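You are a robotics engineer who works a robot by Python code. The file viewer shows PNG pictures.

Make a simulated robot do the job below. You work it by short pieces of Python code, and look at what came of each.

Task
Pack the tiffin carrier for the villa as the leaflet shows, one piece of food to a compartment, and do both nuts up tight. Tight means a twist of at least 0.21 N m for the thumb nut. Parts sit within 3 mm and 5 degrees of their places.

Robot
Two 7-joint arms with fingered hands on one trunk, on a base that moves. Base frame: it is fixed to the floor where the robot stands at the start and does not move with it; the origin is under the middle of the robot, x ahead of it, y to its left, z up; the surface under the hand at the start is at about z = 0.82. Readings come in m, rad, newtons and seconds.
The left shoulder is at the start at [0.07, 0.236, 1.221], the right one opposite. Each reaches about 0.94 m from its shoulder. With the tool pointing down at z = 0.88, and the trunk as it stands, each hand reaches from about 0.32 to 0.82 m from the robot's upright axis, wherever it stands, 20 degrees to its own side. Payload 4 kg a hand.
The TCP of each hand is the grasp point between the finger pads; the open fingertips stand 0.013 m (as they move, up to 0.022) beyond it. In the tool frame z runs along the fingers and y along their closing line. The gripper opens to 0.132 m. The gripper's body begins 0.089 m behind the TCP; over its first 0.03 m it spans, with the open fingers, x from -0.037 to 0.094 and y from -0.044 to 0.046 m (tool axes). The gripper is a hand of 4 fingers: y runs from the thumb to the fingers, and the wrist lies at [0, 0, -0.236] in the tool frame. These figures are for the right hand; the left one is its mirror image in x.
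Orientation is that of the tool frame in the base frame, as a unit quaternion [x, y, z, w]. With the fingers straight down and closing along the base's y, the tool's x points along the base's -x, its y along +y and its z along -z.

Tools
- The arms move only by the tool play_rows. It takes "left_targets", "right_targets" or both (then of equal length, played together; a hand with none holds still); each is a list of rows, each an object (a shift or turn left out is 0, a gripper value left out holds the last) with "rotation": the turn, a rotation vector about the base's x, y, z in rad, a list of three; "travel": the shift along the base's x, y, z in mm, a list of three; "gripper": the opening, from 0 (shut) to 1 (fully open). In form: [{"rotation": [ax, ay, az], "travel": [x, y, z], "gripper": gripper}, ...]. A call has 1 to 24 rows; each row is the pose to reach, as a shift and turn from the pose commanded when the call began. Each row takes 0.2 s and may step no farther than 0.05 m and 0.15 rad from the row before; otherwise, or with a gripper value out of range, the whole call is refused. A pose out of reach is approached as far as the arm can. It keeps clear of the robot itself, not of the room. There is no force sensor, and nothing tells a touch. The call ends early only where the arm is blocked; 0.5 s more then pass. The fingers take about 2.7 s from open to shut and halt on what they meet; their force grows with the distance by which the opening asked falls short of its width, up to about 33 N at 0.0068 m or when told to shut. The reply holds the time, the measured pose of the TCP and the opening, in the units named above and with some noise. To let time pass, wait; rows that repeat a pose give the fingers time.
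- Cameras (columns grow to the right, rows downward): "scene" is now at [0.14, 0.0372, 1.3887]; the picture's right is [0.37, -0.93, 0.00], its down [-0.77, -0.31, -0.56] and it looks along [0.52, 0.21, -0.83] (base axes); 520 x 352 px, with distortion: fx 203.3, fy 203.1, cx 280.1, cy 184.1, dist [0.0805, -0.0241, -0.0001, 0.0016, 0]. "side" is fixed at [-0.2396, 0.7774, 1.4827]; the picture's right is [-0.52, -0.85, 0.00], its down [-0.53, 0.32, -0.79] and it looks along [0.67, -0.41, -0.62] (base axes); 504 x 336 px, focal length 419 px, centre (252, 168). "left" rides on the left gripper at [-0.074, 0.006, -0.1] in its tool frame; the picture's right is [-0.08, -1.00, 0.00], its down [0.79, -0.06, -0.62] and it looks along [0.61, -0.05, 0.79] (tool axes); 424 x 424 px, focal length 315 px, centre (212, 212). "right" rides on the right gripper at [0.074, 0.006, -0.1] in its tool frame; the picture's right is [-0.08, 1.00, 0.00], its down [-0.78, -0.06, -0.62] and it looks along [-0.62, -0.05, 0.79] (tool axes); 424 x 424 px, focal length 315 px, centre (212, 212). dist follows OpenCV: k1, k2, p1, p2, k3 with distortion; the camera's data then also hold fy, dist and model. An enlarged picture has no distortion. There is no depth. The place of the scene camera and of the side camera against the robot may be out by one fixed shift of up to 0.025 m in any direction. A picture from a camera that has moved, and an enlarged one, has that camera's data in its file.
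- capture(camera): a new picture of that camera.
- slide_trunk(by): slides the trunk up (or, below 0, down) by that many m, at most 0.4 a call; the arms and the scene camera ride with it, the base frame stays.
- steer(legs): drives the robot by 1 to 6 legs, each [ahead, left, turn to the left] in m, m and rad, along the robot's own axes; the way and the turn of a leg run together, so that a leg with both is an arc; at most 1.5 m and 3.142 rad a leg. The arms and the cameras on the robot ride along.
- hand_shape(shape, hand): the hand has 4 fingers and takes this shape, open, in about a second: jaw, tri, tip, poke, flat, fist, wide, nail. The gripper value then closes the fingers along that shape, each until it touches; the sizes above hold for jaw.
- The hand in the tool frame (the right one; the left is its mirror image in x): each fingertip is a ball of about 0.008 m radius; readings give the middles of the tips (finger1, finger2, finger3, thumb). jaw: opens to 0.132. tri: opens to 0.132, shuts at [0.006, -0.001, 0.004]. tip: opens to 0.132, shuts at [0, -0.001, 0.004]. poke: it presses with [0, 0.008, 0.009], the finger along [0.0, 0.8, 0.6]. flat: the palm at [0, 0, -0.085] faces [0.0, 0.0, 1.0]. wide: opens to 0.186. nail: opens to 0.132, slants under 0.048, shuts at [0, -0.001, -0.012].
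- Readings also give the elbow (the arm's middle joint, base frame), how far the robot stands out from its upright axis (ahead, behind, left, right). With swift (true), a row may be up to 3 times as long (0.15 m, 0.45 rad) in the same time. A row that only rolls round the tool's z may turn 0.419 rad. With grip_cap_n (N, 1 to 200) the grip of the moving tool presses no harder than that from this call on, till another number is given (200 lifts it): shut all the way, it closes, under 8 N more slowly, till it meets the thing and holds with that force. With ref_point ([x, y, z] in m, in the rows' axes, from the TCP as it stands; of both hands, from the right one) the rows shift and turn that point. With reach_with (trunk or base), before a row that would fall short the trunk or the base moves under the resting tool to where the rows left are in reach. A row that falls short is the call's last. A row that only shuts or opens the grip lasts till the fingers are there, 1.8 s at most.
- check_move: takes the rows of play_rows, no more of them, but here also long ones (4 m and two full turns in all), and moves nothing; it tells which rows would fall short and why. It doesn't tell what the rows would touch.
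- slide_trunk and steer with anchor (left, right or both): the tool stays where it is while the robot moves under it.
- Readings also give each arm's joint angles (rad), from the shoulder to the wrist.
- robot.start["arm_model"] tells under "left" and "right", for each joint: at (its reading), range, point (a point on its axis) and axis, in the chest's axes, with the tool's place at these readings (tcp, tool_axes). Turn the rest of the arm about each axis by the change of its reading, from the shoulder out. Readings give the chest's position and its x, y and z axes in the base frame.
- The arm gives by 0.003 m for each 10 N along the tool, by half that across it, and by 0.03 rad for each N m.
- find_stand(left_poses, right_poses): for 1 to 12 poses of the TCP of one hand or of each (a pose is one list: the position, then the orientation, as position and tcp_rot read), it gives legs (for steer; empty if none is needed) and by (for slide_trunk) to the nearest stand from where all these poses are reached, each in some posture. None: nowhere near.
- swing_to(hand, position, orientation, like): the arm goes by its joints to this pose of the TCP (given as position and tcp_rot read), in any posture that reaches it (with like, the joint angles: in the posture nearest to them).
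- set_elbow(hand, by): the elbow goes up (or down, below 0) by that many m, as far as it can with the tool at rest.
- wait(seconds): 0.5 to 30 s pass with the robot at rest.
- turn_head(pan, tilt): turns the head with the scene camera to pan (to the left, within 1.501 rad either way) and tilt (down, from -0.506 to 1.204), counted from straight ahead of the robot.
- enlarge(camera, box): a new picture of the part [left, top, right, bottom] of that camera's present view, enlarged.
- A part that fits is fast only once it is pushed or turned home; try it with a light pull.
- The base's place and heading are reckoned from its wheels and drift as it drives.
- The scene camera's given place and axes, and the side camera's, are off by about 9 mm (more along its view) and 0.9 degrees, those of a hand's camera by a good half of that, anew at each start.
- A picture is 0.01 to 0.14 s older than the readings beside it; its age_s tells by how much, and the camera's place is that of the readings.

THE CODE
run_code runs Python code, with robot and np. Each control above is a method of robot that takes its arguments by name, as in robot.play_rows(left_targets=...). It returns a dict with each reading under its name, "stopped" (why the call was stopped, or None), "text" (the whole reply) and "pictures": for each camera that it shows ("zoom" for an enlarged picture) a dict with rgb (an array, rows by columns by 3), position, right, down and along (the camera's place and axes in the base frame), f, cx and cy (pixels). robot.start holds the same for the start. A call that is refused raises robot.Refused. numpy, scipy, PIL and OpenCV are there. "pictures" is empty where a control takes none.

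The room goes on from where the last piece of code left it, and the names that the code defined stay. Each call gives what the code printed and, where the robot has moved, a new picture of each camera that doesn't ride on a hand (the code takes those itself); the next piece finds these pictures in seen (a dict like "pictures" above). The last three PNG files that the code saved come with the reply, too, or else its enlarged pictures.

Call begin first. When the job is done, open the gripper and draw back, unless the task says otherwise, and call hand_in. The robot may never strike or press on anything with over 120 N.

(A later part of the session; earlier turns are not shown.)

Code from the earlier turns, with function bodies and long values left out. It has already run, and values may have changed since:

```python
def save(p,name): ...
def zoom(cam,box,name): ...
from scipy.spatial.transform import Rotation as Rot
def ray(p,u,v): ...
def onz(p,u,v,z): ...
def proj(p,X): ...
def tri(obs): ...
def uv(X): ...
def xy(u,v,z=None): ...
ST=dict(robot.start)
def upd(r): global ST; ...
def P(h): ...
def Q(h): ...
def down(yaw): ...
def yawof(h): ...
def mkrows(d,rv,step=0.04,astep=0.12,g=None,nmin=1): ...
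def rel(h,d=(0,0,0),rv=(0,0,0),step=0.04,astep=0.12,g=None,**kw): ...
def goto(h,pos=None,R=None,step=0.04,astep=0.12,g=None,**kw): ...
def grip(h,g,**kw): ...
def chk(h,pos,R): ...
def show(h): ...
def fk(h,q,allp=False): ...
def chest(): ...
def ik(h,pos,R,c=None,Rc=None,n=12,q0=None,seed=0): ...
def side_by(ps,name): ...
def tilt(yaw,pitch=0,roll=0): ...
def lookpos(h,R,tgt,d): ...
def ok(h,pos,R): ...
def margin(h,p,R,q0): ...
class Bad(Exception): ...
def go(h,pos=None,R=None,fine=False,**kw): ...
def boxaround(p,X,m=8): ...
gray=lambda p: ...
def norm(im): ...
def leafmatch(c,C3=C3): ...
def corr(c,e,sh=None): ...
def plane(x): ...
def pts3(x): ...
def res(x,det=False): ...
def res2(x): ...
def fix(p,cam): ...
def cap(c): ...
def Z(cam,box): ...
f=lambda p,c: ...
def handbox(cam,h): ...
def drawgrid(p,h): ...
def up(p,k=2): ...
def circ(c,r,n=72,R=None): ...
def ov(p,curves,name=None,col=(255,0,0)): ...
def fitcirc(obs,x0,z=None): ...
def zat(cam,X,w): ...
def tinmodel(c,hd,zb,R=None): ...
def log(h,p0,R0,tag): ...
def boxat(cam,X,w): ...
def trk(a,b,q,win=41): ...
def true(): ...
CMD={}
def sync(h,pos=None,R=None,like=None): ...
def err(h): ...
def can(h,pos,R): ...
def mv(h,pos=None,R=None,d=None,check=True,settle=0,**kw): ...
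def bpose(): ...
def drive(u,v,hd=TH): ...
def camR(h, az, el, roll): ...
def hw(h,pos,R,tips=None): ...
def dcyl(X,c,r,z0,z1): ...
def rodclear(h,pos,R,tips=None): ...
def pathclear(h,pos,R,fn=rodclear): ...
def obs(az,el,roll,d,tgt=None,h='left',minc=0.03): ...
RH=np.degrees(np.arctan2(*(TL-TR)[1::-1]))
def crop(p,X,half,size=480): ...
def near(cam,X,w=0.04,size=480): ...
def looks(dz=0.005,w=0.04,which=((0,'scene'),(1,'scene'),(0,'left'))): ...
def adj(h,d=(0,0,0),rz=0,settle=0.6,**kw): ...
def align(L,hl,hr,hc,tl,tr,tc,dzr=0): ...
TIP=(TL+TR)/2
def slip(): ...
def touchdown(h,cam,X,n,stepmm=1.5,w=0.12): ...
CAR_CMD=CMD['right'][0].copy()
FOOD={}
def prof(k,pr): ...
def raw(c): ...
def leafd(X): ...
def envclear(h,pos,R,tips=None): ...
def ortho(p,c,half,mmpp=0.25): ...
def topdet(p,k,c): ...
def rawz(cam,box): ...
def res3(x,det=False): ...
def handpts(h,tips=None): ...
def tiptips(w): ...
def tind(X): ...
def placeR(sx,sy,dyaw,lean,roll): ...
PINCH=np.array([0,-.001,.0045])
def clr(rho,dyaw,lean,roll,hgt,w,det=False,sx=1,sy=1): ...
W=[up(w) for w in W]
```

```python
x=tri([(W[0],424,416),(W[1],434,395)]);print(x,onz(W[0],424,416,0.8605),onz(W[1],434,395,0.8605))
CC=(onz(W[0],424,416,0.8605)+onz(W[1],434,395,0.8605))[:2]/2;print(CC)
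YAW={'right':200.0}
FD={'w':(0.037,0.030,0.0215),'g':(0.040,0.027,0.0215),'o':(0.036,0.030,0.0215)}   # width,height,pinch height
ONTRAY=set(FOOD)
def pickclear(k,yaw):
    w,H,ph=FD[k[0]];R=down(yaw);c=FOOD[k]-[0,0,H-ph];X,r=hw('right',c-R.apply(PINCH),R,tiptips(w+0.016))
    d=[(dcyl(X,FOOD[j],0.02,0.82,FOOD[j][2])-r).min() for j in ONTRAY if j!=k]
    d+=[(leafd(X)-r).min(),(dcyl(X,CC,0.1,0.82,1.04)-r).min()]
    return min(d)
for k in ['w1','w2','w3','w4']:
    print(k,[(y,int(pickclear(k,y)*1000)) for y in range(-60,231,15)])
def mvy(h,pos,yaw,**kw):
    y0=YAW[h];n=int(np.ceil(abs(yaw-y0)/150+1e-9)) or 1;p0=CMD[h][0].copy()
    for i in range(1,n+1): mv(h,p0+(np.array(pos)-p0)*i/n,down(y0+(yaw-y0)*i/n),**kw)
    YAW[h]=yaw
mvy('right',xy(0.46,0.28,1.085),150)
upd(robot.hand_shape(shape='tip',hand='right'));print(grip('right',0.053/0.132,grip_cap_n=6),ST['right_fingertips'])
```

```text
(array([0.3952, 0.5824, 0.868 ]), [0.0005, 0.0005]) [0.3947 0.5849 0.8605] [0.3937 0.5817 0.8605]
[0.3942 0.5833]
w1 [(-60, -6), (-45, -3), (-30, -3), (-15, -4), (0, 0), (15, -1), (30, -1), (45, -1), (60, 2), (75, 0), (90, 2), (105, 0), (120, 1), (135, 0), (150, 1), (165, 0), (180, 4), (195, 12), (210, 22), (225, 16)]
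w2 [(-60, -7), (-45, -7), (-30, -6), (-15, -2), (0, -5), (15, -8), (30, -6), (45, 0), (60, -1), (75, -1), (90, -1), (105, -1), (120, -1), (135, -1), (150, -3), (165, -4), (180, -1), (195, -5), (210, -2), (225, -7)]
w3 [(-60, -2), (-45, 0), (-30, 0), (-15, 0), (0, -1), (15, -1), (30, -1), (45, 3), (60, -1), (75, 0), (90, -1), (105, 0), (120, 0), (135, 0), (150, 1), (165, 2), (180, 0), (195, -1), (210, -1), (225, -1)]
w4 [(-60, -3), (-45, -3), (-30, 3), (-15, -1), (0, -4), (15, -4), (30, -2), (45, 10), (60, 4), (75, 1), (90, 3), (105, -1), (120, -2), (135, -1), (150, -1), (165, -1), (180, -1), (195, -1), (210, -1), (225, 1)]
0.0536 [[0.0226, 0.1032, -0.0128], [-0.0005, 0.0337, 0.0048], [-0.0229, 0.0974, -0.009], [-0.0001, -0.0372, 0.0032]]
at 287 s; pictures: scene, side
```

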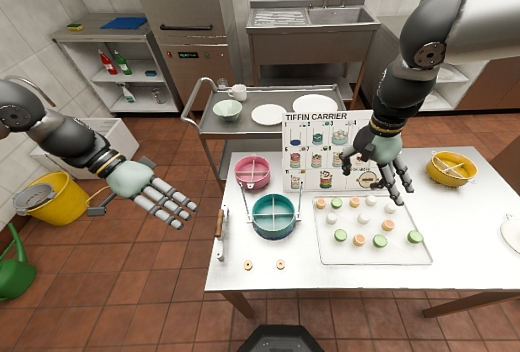

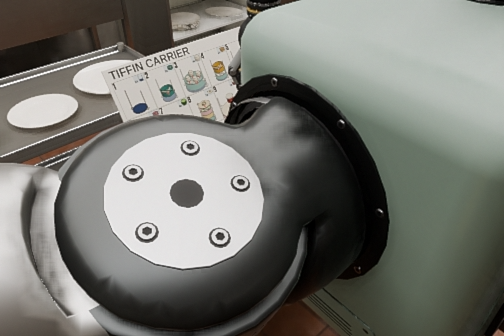

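```python
ROLL=-5
def dn(yaw): return down(yaw)*Rot.from_euler('x',ROLL,degrees=True)
FD={'w':(0.037,0.030,0.0205),'g':(0.040,0.027,0.0205),'o':(0.036,0.030,0.021)}
def pickclear(k,yaw,op=0.013):
    w,H,ph=FD[k[0]];R=dn(yaw);c=FOOD[k]-[0,0,H-ph];X,r=hw('right',c-R.apply(PINCH),R,tiptips(w+op))
    d=[(dcyl(X,FOOD[j],FD[j[0]][0]/2,0.82,FOOD[j][2])-r).min() for j in ONTRAY if j!=k]
    d+=[(leafd(X)-r).min(),(dcyl(X,CC,0.1,0.82,1.04)-r).min()]
    return min(d)
for k in ['w1','w2','w3','w4']:
    print(k,[(y,int(pickclear(k,y)*1000)) for y in range(-60,231,15)])
def mvy(h,pos,yaw,f=None,**kw):
    f=f or down
    y0=YAW[h];n=int(np.ceil(abs(yaw-y0)/150+1e-9)) or 1;p0=CMD[h][0].copy()
    for i in range(1,n+1): mv(h,p0+(np.array(pos)-p0)*i/n,f(y0+(yaw-y0)*i/n),**kw)
    YAW[h]=yaw
def pickpos(k,yaw):
    w,H,ph=FD[k[0]];return FOOD[k]-[0,0,H-ph]-dn(yaw).apply(PINCH)
def hover(k,yaw):
    p=pickpos(k,yaw);grip('right',(FD[k[0]][0]+0.014)/0.132)
    mvy('right',[p[0],p[1],max(CMD['right'][0][2],1.0)],yaw,dn)
    mv('right',p+[0,0,0.045],step=0.03,settle=0.5)
    c=cap('right');return ov(up(c,1.5),[circ(FOOD[k],0.015 if k[0]!='g' else 0.02,36)]),c
im,c=hover('w1',205);side_by([im],'a.png')
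```

```text
w1 [(-60, -3), (-45, 1), (-30, 0), (-15, 0), (0, 4), (15, 5), (30, 6), (45, 5), (60, 8), (75, 5), (90, 8), (105, 8), (120, 9), (135, 7), (150, 0), (165, 0), (180, 3), (195, 12), (210, 23), (225, 16)]
w2 [(-60, -7), (-45, -7), (-30, -7), (-15, 0), (0, -1), (15, -4), (30, -2), (45, 6), (60, 5), (75, 5), (90, 5), (105, 5), (120, 5), (135, 5), (150, 0), (165, 0), (180, -2), (195, -5), (210, -3), (225, -7)]
w3 [(-60, 1), (-45, 8), (-30, 8), (-15, 6), (0, 5), (15, 5), (30, 5), (45, 10), (60, 6), (75, 7), (90, 6), (105, 1), (120, 1), (135, 7), (150, 8), (165, 8), (180, 7), (195, 5), (210, 6), (225, 5)]
w4 [(-60, 0), (-45, 1), (-30, 7), (-15, 0), (0, -3), (15, -2), (30, -1), (45, 9), (60, 1), (75, -1), (90, 0), (105, 1), (120, 0), (135, 0), (150, 6), (165, 6), (180, 5), (195, 5), (210, 5), (225, 9)]
at 293 s; pictures: scene, side, a.png
```

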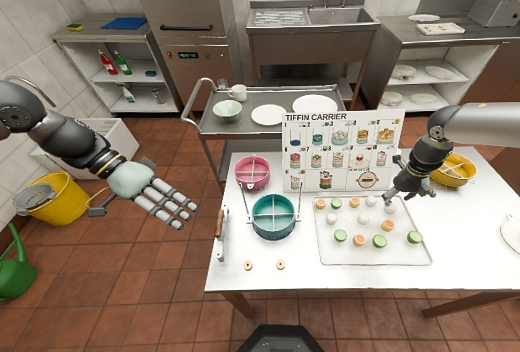

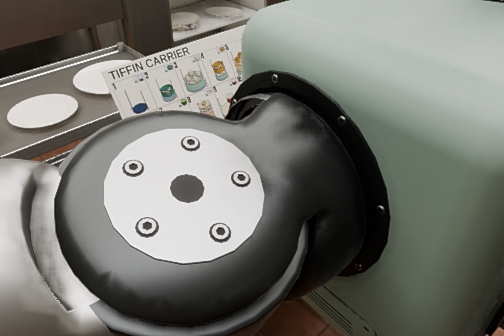

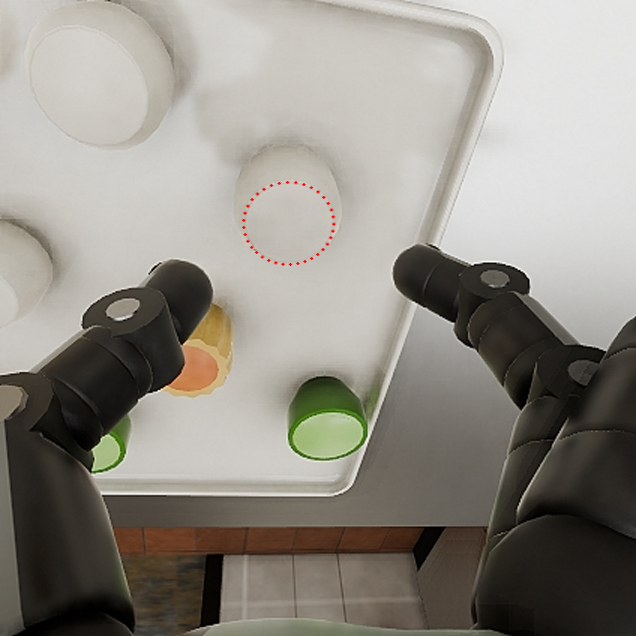

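```python
def take(k,yaw,cap_n=6):
    p=pickpos(k,yaw)
    mv('right',p+[0,0,0.012],step=0.015);mv('right',p,step=0.006,settle=0.5);a=cap('right')
    grip('right',0,grip_cap_n=cap_n);upd(robot.wait(seconds=0.5));w0=ST['right_grip_width']
    if abs(w0-FD[k[0]][0])>0.006: upd(robot.wait(seconds=1));w0=ST['right_grip_width']
    b=cap('right')
    mv('right',d=[0,0,0.045],step=0.01,settle=0.5);c=cap('right');print(k,'w',w0,ST['right_grip_width'],ST['right_fingertips'],err('right'))
    if abs(ST['right_grip_width']-FD[k[0]][0])>0.006: side_by([a,b,c],'a.png');raise Bad('grip')
    ONTRAY.discard(k);return [a,b,c]
T=take('w1',205);side_by(T+[zat('left',P('right'),0.1)],'a.png')
```

```text
w1 w 0.033 0.033 [[0.0232, 0.078, 0.0046], [-0.0002, 0.0241, 0.005], [-0.0228, 0.0763, 0.004], [0.0006, -0.0263, 0.0033]] (array([-0.8, -0.6,  0.4]), array([-1. ,  0.7,  1.6]))
at 299 s; pictures: scene, side, a.png
```

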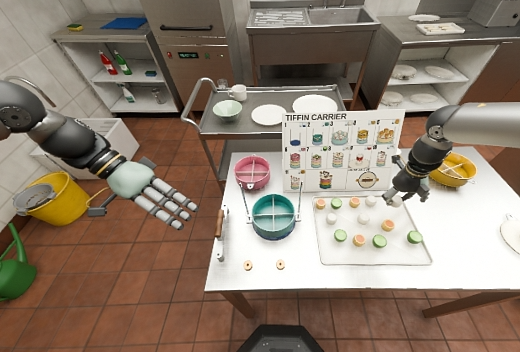

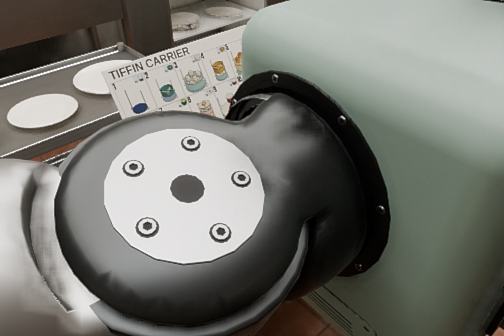

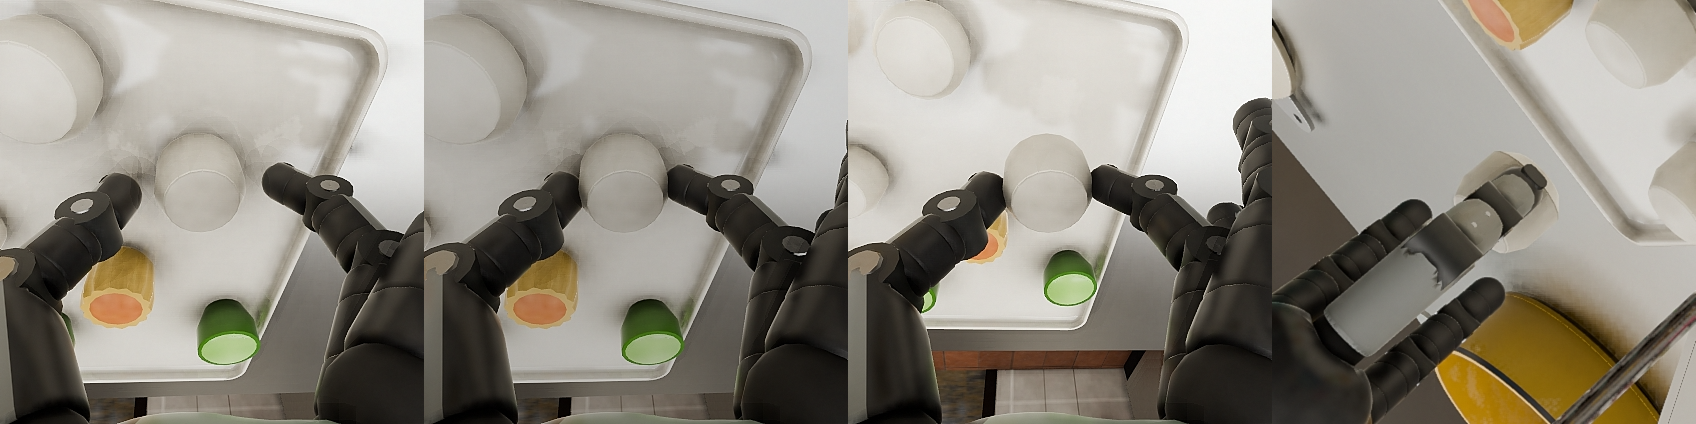

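```python
mv('right',d=[0,0,-0.041],step=0.01)
for g in (0.15,0.2,0.23):
    grip('right',g);upd(robot.wait(seconds=1));print(g,ST['right_grip_width'],ST['right_fingertips'])
side_by([T[2],cap('right')],'a.png')
```

```text
0.15 0.033 [[0.0232, 0.078, 0.0046], [-0.0002, 0.0241, 0.005], [-0.0228, 0.0763, 0.004], [0.0006, -0.0263, 0.0033]]
0.2 0.033 [[0.0232, 0.078, 0.0046], [-0.0002, 0.0241, 0.005], [-0.0228, 0.0763, 0.004], [0.0006, -0.0263, 0.0033]]
0.23 0.033 [[0.0232, 0.078, 0.0046], [-0.0002, 0.0241, 0.005], [-0.0228, 0.0763, 0.004], [0.0006, -0.0263, 0.0033]]
at 305 s; pictures: scene, side, a.png
```

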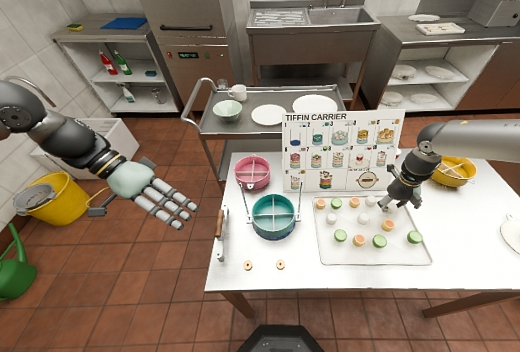

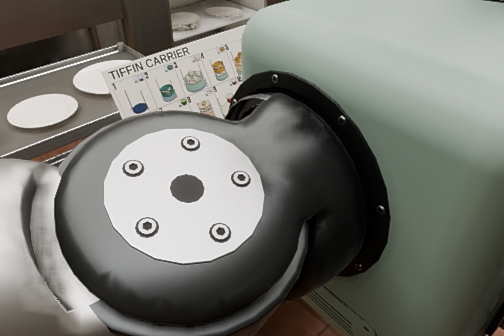

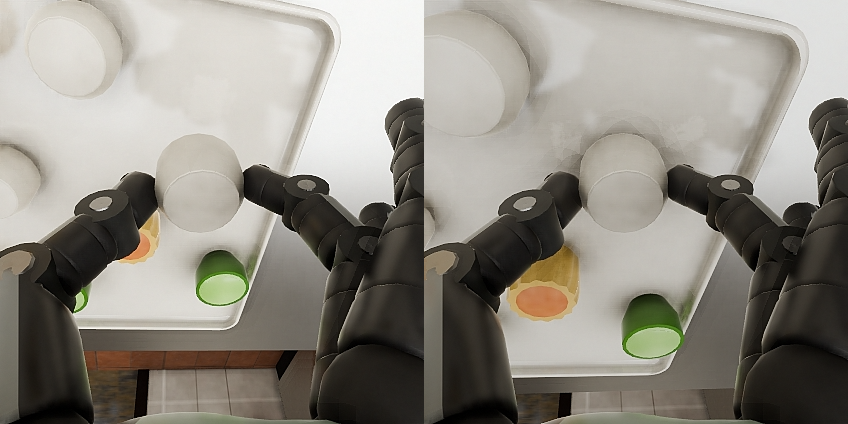

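```python
mv('right',pickpos('w1',205)+[0,0,0.0005],step=0.004)
def ft(): return np.round(np.array(ST['right_fingertips'])[:,1:]*1000).tolist()
for capn,g in [(2,0.0),(3,0.0),(6,0.235),(6,0.22)]:
    grip('right',0.34,grip_cap_n=6);upd(robot.wait(seconds=0.5));print('open',ST['right_grip_width'],ft())
    grip('right',g,grip_cap_n=capn)
    for t in (0.5,1,3):
        upd(robot.wait(seconds=t));print(capn,g,ST['right_grip_width'],ft())
side_by([cap('right')],'a.png')
```

```text
open 0.0438 [[102.0, -12.0], [30.0, 5.0], [98.0, -8.0], [-32.0, 4.0]]
2 0.0 0.0345 [[96.0, -8.0], [24.0, 5.0], [94.0, -6.0], [-27.0, 2.0]]
2 0.0 0.0345 [[94.0, -7.0], [24.0, 5.0], [94.0, -6.0], [-27.0, 2.0]]
2 0.0 0.0345 [[94.0, -7.0], [24.0, 5.0], [94.0, -6.0], [-27.0, 2.0]]
open 0.0441 [[102.0, -11.0], [29.0, 6.0], [94.0, -6.0], [-32.0, 4.0]]
3 0.0 0.0324 [[96.0, -5.0], [24.0, 5.0], [96.0, -7.0], [-27.0, 4.0]]
3 0.0 0.0324 [[96.0, -5.0], [24.0, 5.0], [96.0, -7.0], [-27.0, 4.0]]
3 0.0 0.0324 [[96.0, -5.0], [24.0, 5.0], [96.0, -7.0], [-27.0, 4.0]]
open 0.0434 [[102.0, -10.0], [30.0, 6.0], [96.0, -8.0], [-32.0, 4.0]]
6 0.235 0.033 [[83.0, 2.0], [24.0, 6.0], [83.0, 2.0], [-26.0, 3.0]]
6 0.235 0.033 [[78.0, 4.0], [24.0, 6.0], [78.0, 4.0], [-26.0, 3.0]]
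6 0.235 0.033 [[78.0, 4.0], [24.0, 6.0], [78.0, 4.0], [-26.0, 3.0]]
open 0.0441 [[102.0, -12.0], [30.0, 5.0], [103.0, -12.0], [-32.0, 3.0]]
6 0.22 0.0333 [[89.0, -1.0], [24.0, 5.0], [83.0, 2.0], [-27.0, 3.0]]
6 0.22 0.0333 [[82.0, 2.0], [24.0, 5.0], [78.0, 3.0], [-27.0, 3.0]]
6 0.22 0.0333 [[79.0, 4.0], [24.0, 5.0], [78.0, 3.0], [-27.0, 3.0]]
at 336 s; pictures: scene, side, a.png
```

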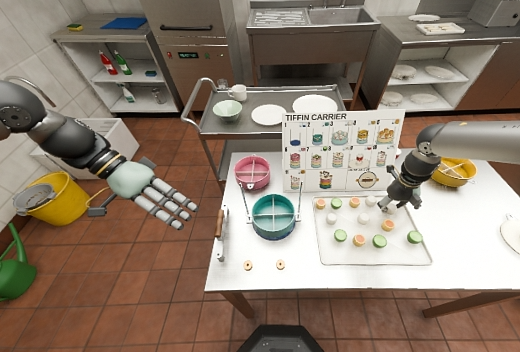

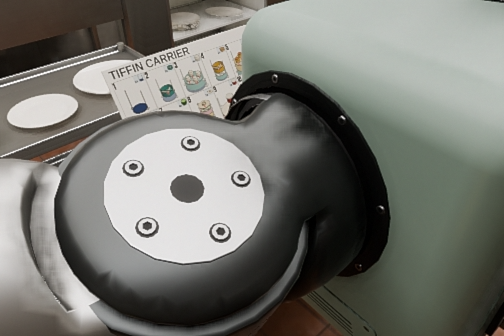

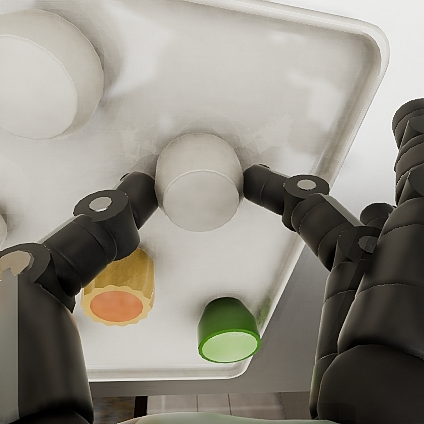

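```python
def tiptips(w): return [[.023,.094,-.006],[0,w/2+.007,.005],[-.023,.094,-.006],[0,-w/2-.009,.004]]
for w in (0.035,0.040,0.042):
    for hgt in (0.0205,0.023,0.025,0.027): print(w,hgt,clr(0.0425,0,0,-5,hgt,w,True)[0],clr(0.0425,-4,0,-5,hgt,w,True)[0])
grip('right',0.34);upd(robot.wait(seconds=0.5));grip('right',0,grip_cap_n=3);upd(robot.wait(seconds=1));print(ST['right_grip_width'],ft())
mv('right',d=[0,0,0.045],step=0.01,settle=0.5);a=cap('right');print(ST['right_grip_width'],ft())
ZB=0.833;RHO=0.0425
def slot(q):
    sx,sy=q;Rz=Rot.from_euler('z',RH-90,degrees=True);c=np.array([*CC,0])+Rz.apply([sx*RHO/2**.5,sy*RHO/2**.5,0])
    yaw={(1,1):225,(1,-1):-45,(-1,1):135,(-1,-1):45}[q]+RH-90
    return c,yaw
def carry(q,hgt=0.06):
    c,yaw=slot(q);p=c+[0,0,ZB+0.003+hgt]-dn(yaw).apply(PINCH)
    mv('right',[*CMD['right'][0][:2],0.98],step=0.03)
    mid=xy(0.47,min(uv(CMD['right'][0])[1]+0.03,0.28),1.09)
    mvy('right',mid,(YAW['right']+yaw)/2,dn,step=0.035)
    mvy('right',[p[0],p[1],1.09],yaw,dn,step=0.035)
    pc=pathclear('right',p,dn(yaw),envclear);print('clear',round(pc,4))
    if pc<0.004: raise Bad('clear')
    mv('right',p,step=0.025,settle=0.6)
    c=cap('right');print(ST['right_grip_width'],ft(),err('right'));return c
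c=carry((1,1))
side_by([a,ov(c,tinmodel(CC,RH,ZB)),zat('left',[*CC,ZB+.06],0.2),zat('scene',[*CC,ZB+.06],0.25)],'a.png')
```

```text
0.035 0.0205 [-1.5 -1.1 -1.4  6.1  4.9] [-3.5  0.4 -2.4  3.1  3. ]
0.035 0.023 [-0.4  0.1  0.4  6.1  6. ] [-2.2  1.5 -0.8  3.1  4.3]
0.035 0.025 [0.7 0.9 1.7 6.1 7. ] [-1.2  2.2  0.7  3.1  5.3]
0.035 0.027 [1.6 1.8 3.1 6.1 8. ] [-0.2  3.1  2.   3.1  6.5]
0.04 0.0205 [-2.3 -2.6 -1.9  6.1  4.1] [-4.4 -1.  -3.3  2.8  2.1]
0.04 0.023 [-1.2 -1.5 -0.5  6.1  5.1] [-2.9  0.1 -1.5  2.8  3.2]
0.04 0.025 [-0.2 -0.6  0.8  6.1  6.1] [-2.1  0.8 -0.4  2.8  4.3]
0.04 0.027 [0.7 0.2 2.  6.1 6.9] [-1.   1.6  1.   2.8  5.3]
0.042 0.0205 [-2.6 -3.1 -2.4  6.1  3.8] [-4.6 -1.5 -3.7  2.7  1.7]
0.042 0.023 [-1.4 -2.1 -0.8  6.1  4.8] [-3.2 -0.5 -2.   2.7  2.9]
0.042 0.025 [-0.5 -1.2  0.3  6.1  5.7] [-2.4  0.3 -0.8  2.7  3.9]
0.042 0.027 [ 0.5 -0.5  1.7  6.1  6.5] [-1.3  1.   0.5  2.7  4.8]
0.0342 [[91.0, -3.0], [24.0, 5.0], [92.0, -3.0], [-27.0, 3.0]]
0.0342 [[91.0, -3.0], [24.0, 5.0], [92.0, -3.0], [-27.0, 3.0]]
clear 0.0066
0.034 [[91.0, -3.0], [24.0, 5.0], [92.0, -3.0], [-27.0, 3.0]] (array([-0.5,  1.1,  1.1]), array([-0. , -2.8,  0.3]))
at 352 s; pictures: scene, side, a.png
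```

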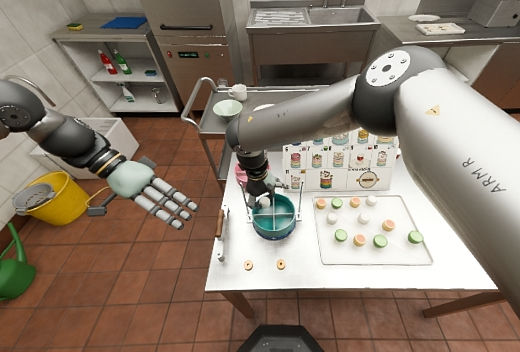

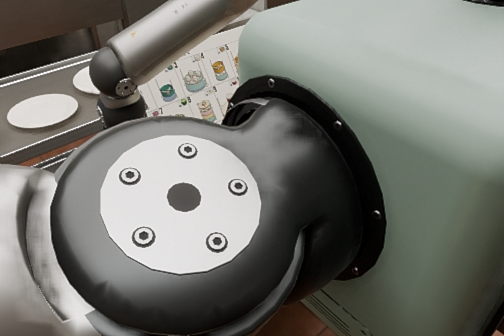

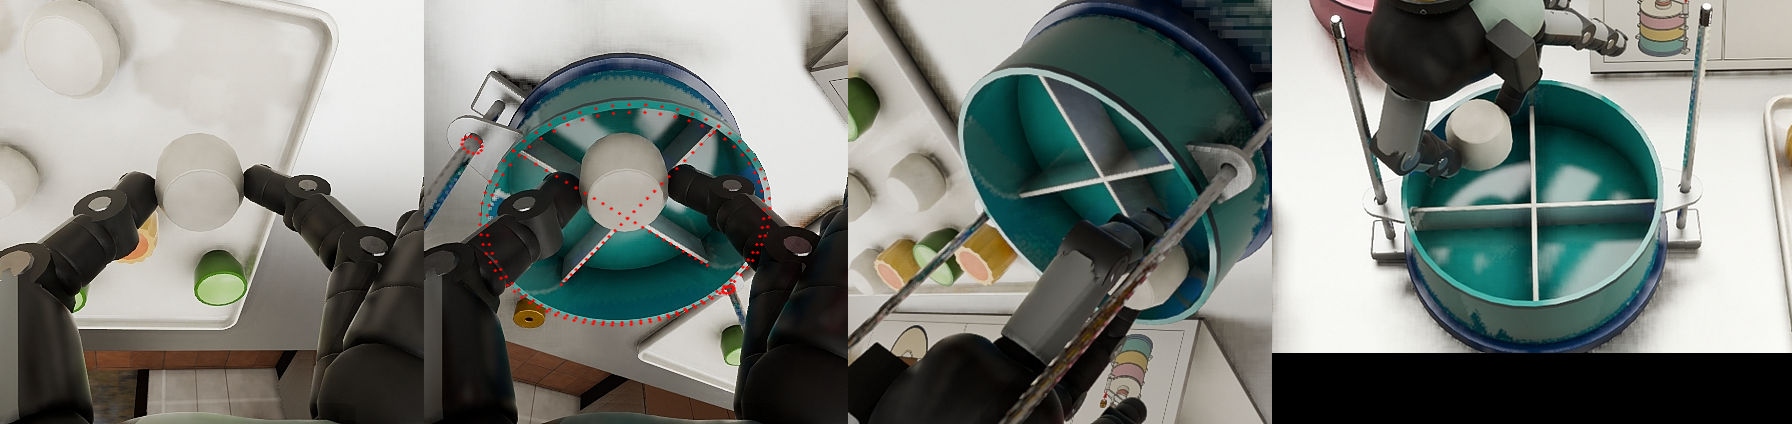

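```python
def put(q,k,hgt=0.0235):
    c,yaw=slot(q);p=c+[0,0,ZB+0.003+hgt]-dn(yaw).apply(PINCH)
    mv('right',p+[0,0,0.012],step=0.012);mv('right',p,step=0.004,settle=0.5);a=cap('right');w=ST['right_grip_width'];print('down',err('right'),w,ft())
    grip('right',(w+0.0065)/0.132);upd(robot.wait(seconds=0.7));b=cap('right');print('open',ST['right_grip_width'],ft())
    mv('right',d=[0,0,0.035],step=0.007,settle=0.5);c=cap('right')
    mv('right',[*CMD['right'][0][:2],1.09],step=0.03)
    return [a,b,c]
U=put((1,1),'w1');side_by(U+[zat('scene',[*CC,ZB+.03],0.25)],'a.png')
```

```text
down (array([ 0.1, -1.5,  1.2]), array([-1. , -1. ,  0.2])) 0.0333 [[91.0, -3.0], [24.0, 5.0], [92.0, -3.0], [-26.0, 2.0]]
open 0.0395 [[91.0, -3.0], [27.0, 6.0], [92.0, -3.0], [-28.0, 3.0]]
at 361 s; pictures: scene, side, a.png
```

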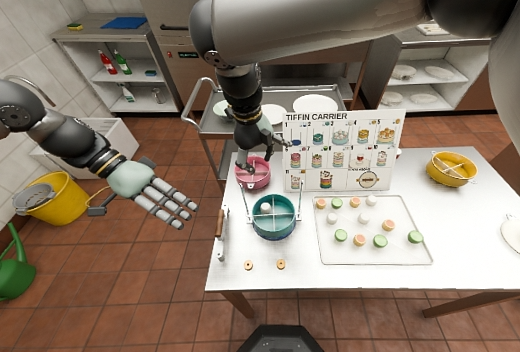

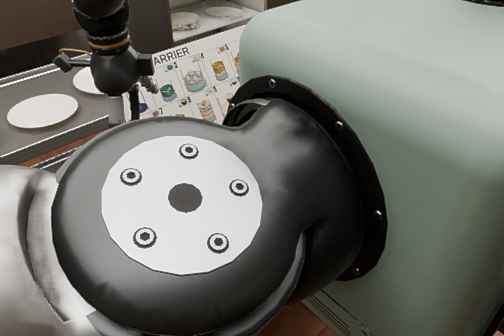

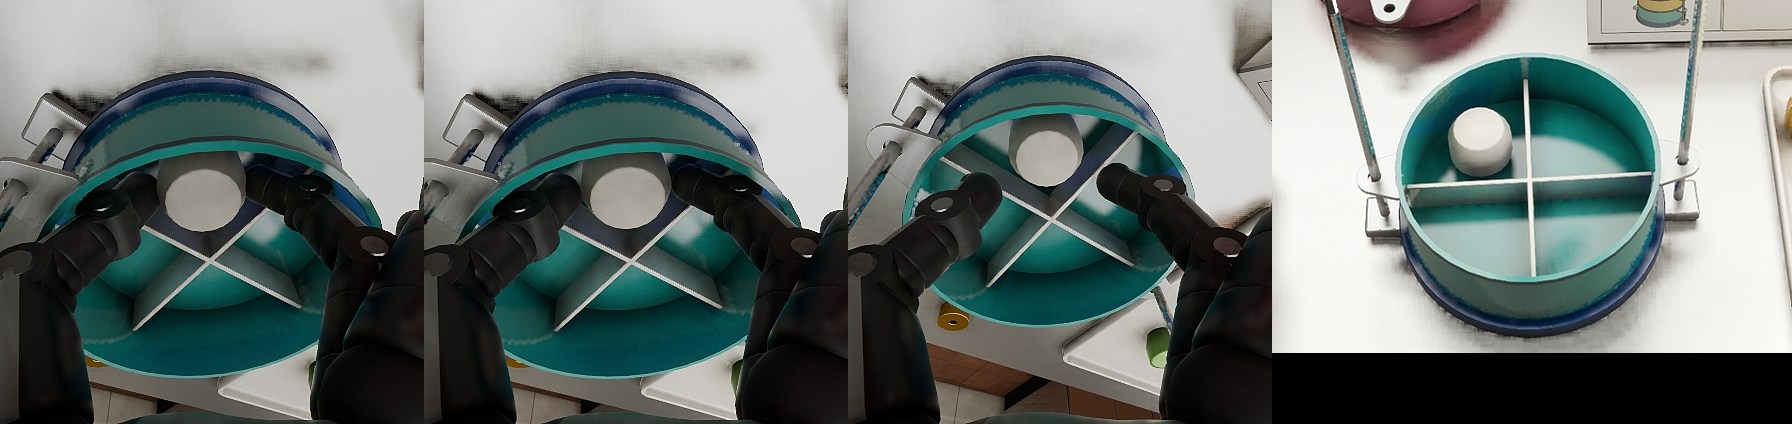

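```python
def take(k,yaw,cap_n=3):
    p=pickpos(k,yaw)
    mv('right',p+[0,0,0.012],step=0.015);mv('right',p,step=0.006,settle=0.5);a=cap('right')
    grip('right',0,grip_cap_n=cap_n);upd(robot.wait(seconds=1));w0=ST['right_grip_width']
    for i in range(3):
        upd(robot.wait(seconds=0.5))
        if abs(ST['right_grip_width']-w0)<0.0008: break
        w0=ST['right_grip_width']
    b=cap('right')
    if abs(w0-FD[k[0]][0]+.002)>0.005: side_by([a,b],'a.png');raise Bad('grip %f'%w0)
    mv('right',d=[0,0,0.045],step=0.01,settle=0.5);c=cap('right');print(k,'w',w0,ST['right_grip_width'],ft(),err('right'))
    if abs(ST['right_grip_width']-w0)>0.003: side_by([a,b,c],'a.png');raise Bad('grip')
    ONTRAY.discard(k);return [a,b,c]
def bestyaw(k,lo=-45,hi=225):
    L=[(min(pickclear(k,y+d) for d in(-4,0,4)),y) for y in range(lo,hi+1,5)];b=max(L);print(k,'best',b);return b[1]
def nexthover(k):
    y=bestyaw(k);p=pickpos(k,y)
    if CMD['right'][0][2]>1.05: mvy('right',xy(0.47,min(0.28,uv(p)[1]),1.09),(YAW['right']+y)/2,dn)
    im,c=hover(k,y);return y,im
y,im=nexthover('w3');side_by([im],'b.png')
```

```text
w3 best (np.float64(0.009961573759156513), 210)
at 369 s; pictures: scene, side, b.png
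```

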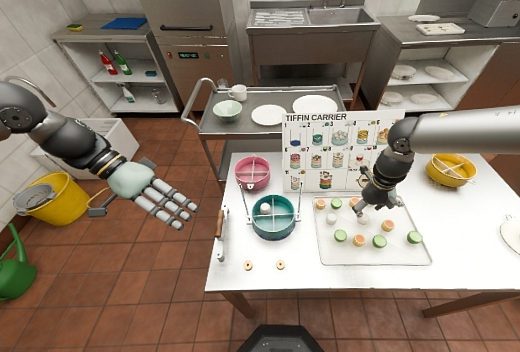

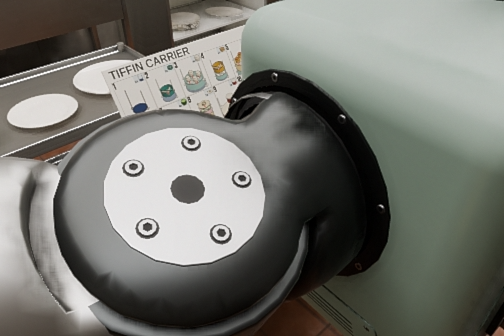

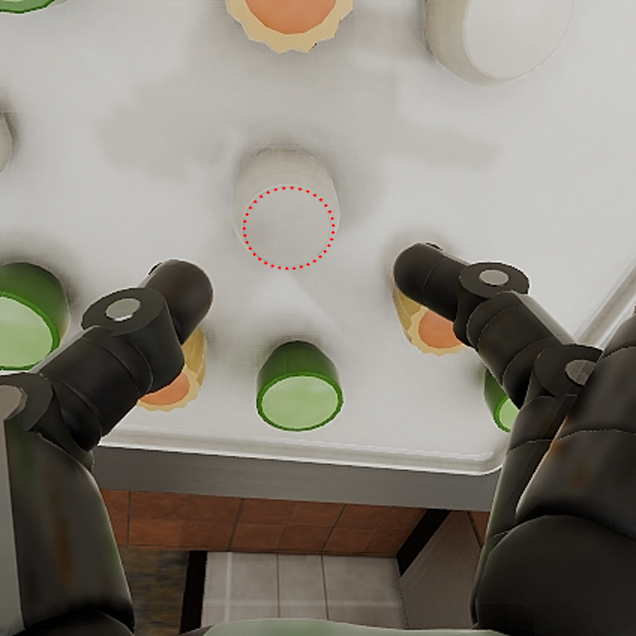

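```python
T=take('w3',y);c=carry((-1,1))
side_by([T[2],ov(c,tinmodel(CC,RH,ZB)),zat('scene',[*CC,ZB+.06],0.25)],'a.png')
```

```text
w3 w 0.0323 0.0323 [[91.0, -3.0], [24.0, 6.0], [91.0, -3.0], [-28.0, 4.0]] (array([ 0. ,  0.7, -2.1]), array([2. , 1.3, 2.8]))
clear 0.0067
0.0322 [[91.0, -3.0], [24.0, 6.0], [91.0, -3.0], [-28.0, 4.0]] (array([ 0.3,  2.3, -2.1]), array([-1.5,  3.5, -5.4]))
at 385 s; pictures: scene, side, a.png
```

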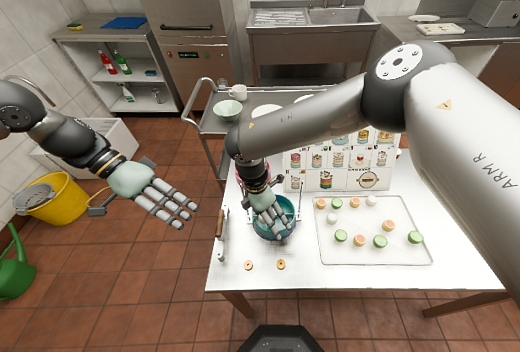

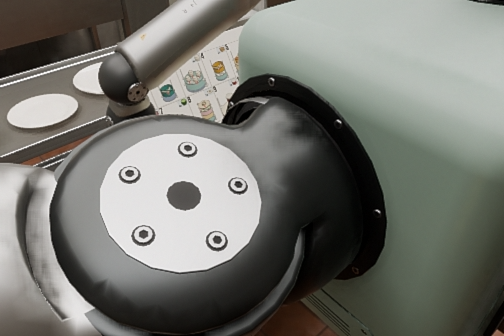

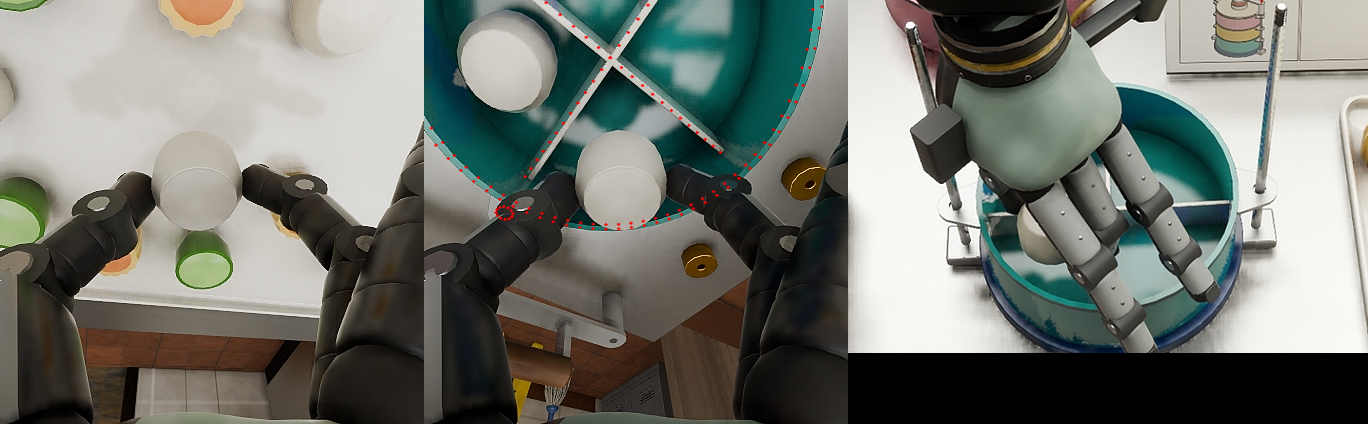

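```python
def put(q,k,hgt=0.0235):
    c,yaw=slot(q);p=c+[0,0,ZB+0.003+hgt]-dn(yaw).apply(PINCH)
    e0=err('right')[0]
    mv('right',p+[0,0,0.012],step=0.012,settle=0.5);e=(e0+err('right')[0])/2;p=p-np.clip(e,-2.5,2.5)*0.7/1000
    mv('right',p,step=0.004,settle=0.5);a=cap('right');w=ST['right_grip_width'];print('down',e,err('right'),w,ft())
    grip('right',(FD[k[0]][0]+0.0035)/0.132);upd(robot.wait(seconds=0.7));b=cap('right');print('open',ST['right_grip_width'],ft())
    mv('right',d=[0,0,0.035],step=0.007,settle=0.5);c=cap('right')
    mv('right',[*CMD['right'][0][:2],1.09],step=0.03)
    return [a,b,c]
U=put((-1,1),'w3');y,im=nexthover('w2');side_by(U+[zat('scene',[*CC,ZB+.03],0.25)],'a.png');side_by([im],'b.png')
```

```text
down [ 0.4  1.4 -1.1] (array([-1.3,  0.3,  0.1]), array([ 2.5,  2.5, -1. ])) 0.0317 [[91.0, -3.0], [24.0, 6.0], [91.0, -3.0], [-27.0, 4.0]]
open 0.0389 [[90.0, -3.0], [28.0, 6.0], [91.0, -3.0], [-30.0, 5.0]]
w2 best (np.float64(0.017691700360095045), 65)
at 402 s; pictures: scene, side, a.png, b.png
```

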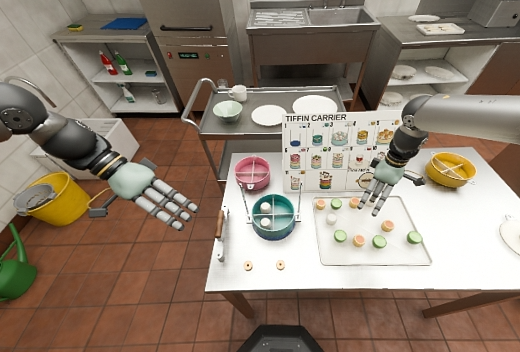

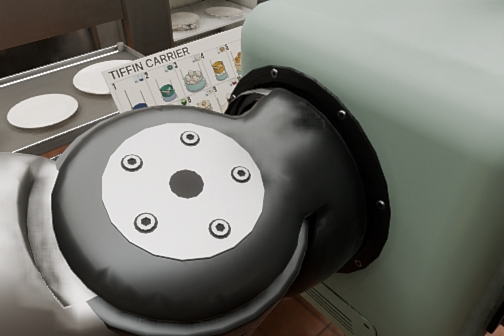

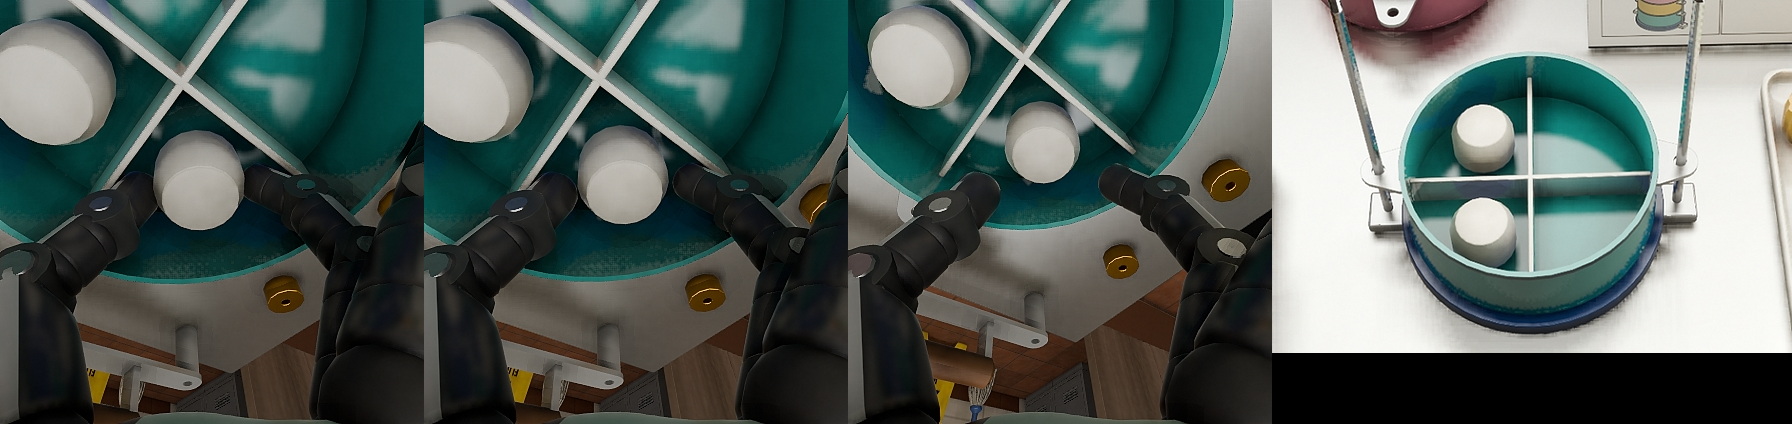

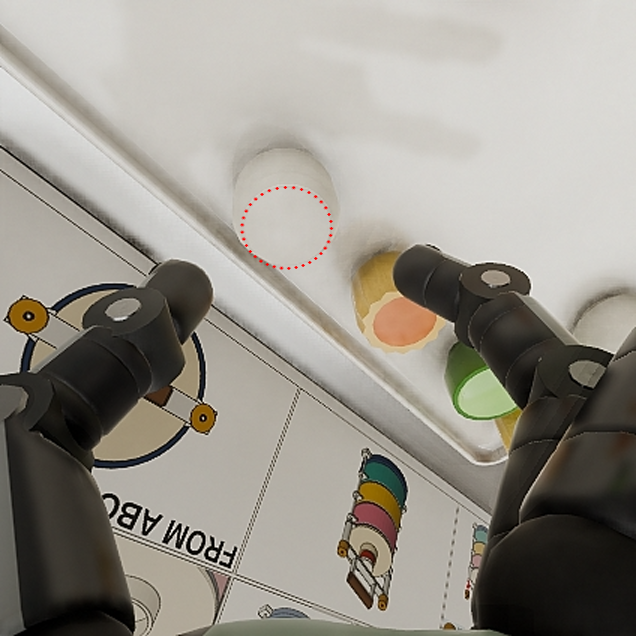

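```python
T=take('w2',y);c=carry((-1,-1))
side_by([T[2],ov(up(c,1.5),tinmodel(CC,RH,ZB)),zat('scene',[*CC,ZB+.06],0.25)],'a.png')
```

```text
w2 w 0.0345 0.0345 [[94.0, -5.0], [24.0, 5.0], [91.0, -3.0], [-27.0, 3.0]] (array([-0.9, -0.2, -0.2]), array([ 0.8, -0.5, -1.8]))
clear 0.0049
0.0331 [[94.0, -5.0], [24.0, 5.0], [91.0, -3.0], [-28.0, 4.0]] (array([-0.4,  1.8,  2.1]), array([2.7, 2. , 0.2]))
at 418 s; pictures: scene, side, a.png
```

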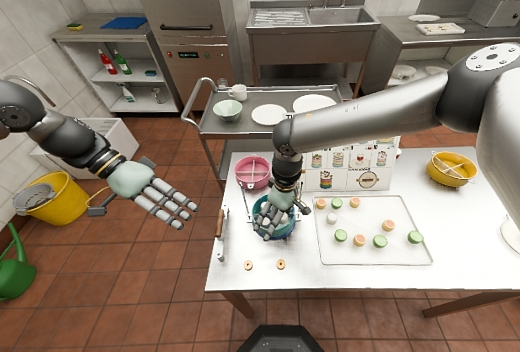

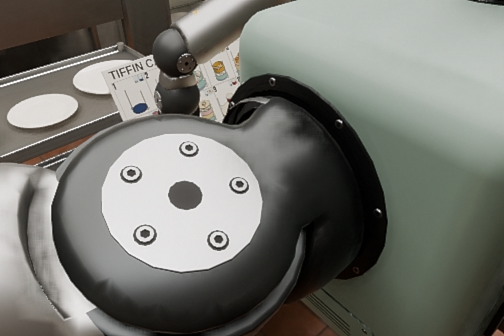

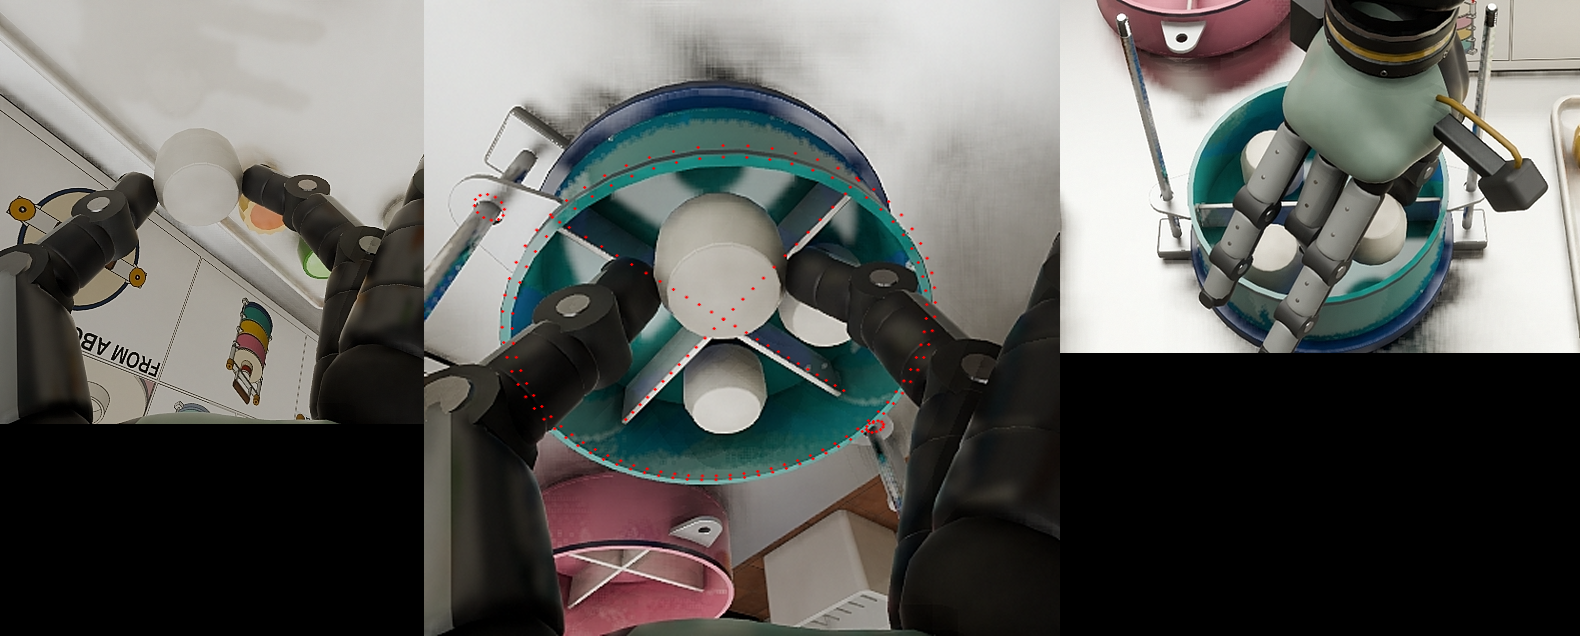

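```python
CC=CC+[0.001,0.001]
U=put((-1,-1),'w2');y,im=nexthover('w4');side_by(U+[zat('scene',[*CC,ZB+.03],0.25)],'a.png');side_by([im],'b.png')
```

```text
down [0.35 0.85 1.55] (array([ 1.2, -0.4,  1.1]), array([2.7, 2. , 0.2])) 0.0331 [[94.0, -5.0], [24.0, 5.0], [91.0, -3.0], [-28.0, 4.0]]
open 0.0397 [[94.0, -5.0], [27.0, 5.0], [91.0, -3.0], [-30.0, 4.0]]
mv err right (array([-2.6,  1.9,  4.4]), array([ 1.6,  3.8, -2.5]))
w4 best (np.float64(0.020478135331347444), 185)
at 436 s; pictures: scene, side, a.png, b.png
```

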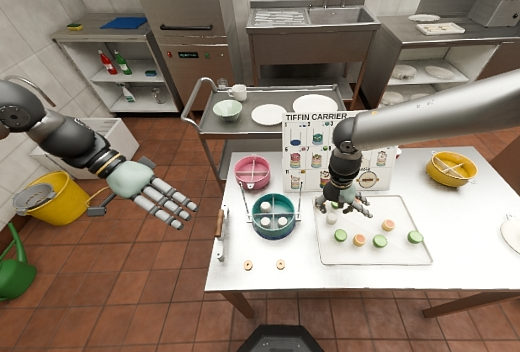

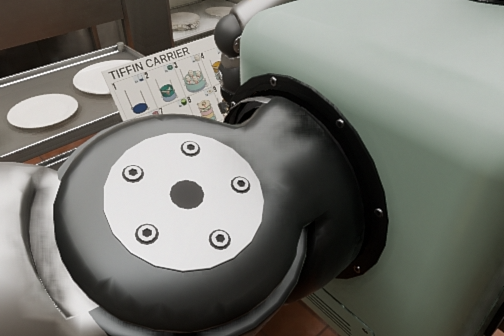

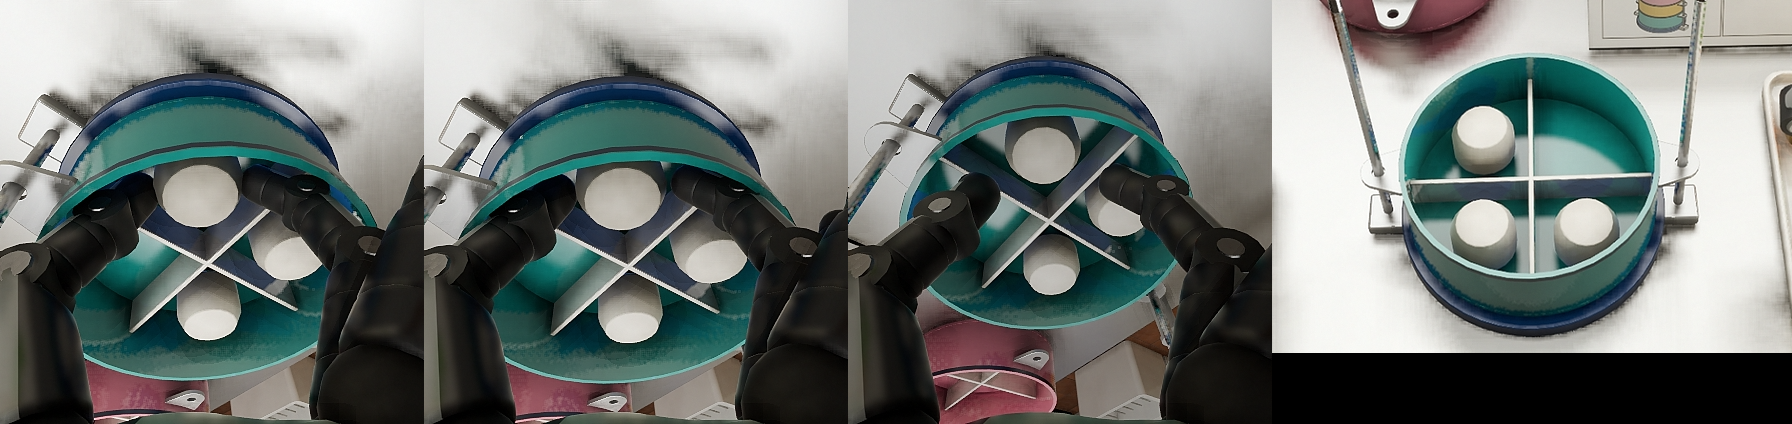

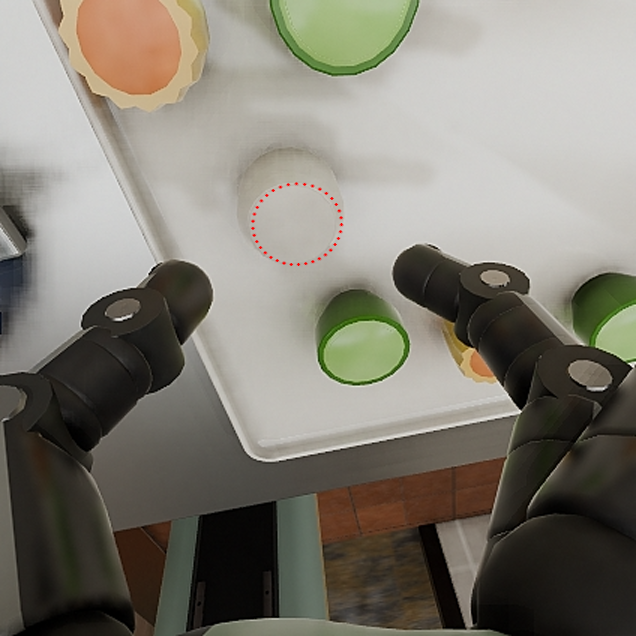

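```python
def carry(q,hgt=0.06):
    c,yaw=slot(q);p=c+[0,0,ZB+0.003+hgt]-dn(yaw).apply(PINCH)
    mv('right',[*CMD['right'][0][:2],0.98],step=0.03)
    mid=xy(0.47,min(uv(CMD['right'][0])[1]+0.03,0.28),1.09)
    mv('right',mid,step=0.035)
    mvy('right',mid,(YAW['right']+yaw)/2,dn,step=0.035)
    mvy('right',[p[0],p[1],1.09],yaw,dn,step=0.035,settle=0.5)
    pc=pathclear('right',p,dn(yaw),envclear);print('clear',round(pc,4))
    if pc<0.003: raise Bad('clear')
    mv('right',p,step=0.016,settle=0.6)
    c=cap('right');print(ST['right_grip_width'],ft(),err('right'));return c
T=take('w4',y);c=carry((1,-1))
side_by([T[2],ov(up(c,1.5),tinmodel(CC,RH,ZB)),zat('scene',[*CC,ZB+.06],0.25)],'a.png')
```

```text
w4 w 0.0356 0.0356 [[90.0, -3.0], [25.0, 5.0], [91.0, -3.0], [-27.0, 3.0]] (array([0.2, 1.1, 1.5]), array([ 1. ,  3.6, -5.3]))
clear 0.0057
0.0355 [[90.0, -3.0], [25.0, 5.0], [91.0, -3.0], [-27.0, 3.0]] (array([-1.6,  1.4,  0.5]), array([-2.8,  3.6,  4.9]))
at 458 s; pictures: scene, side, a.png
```

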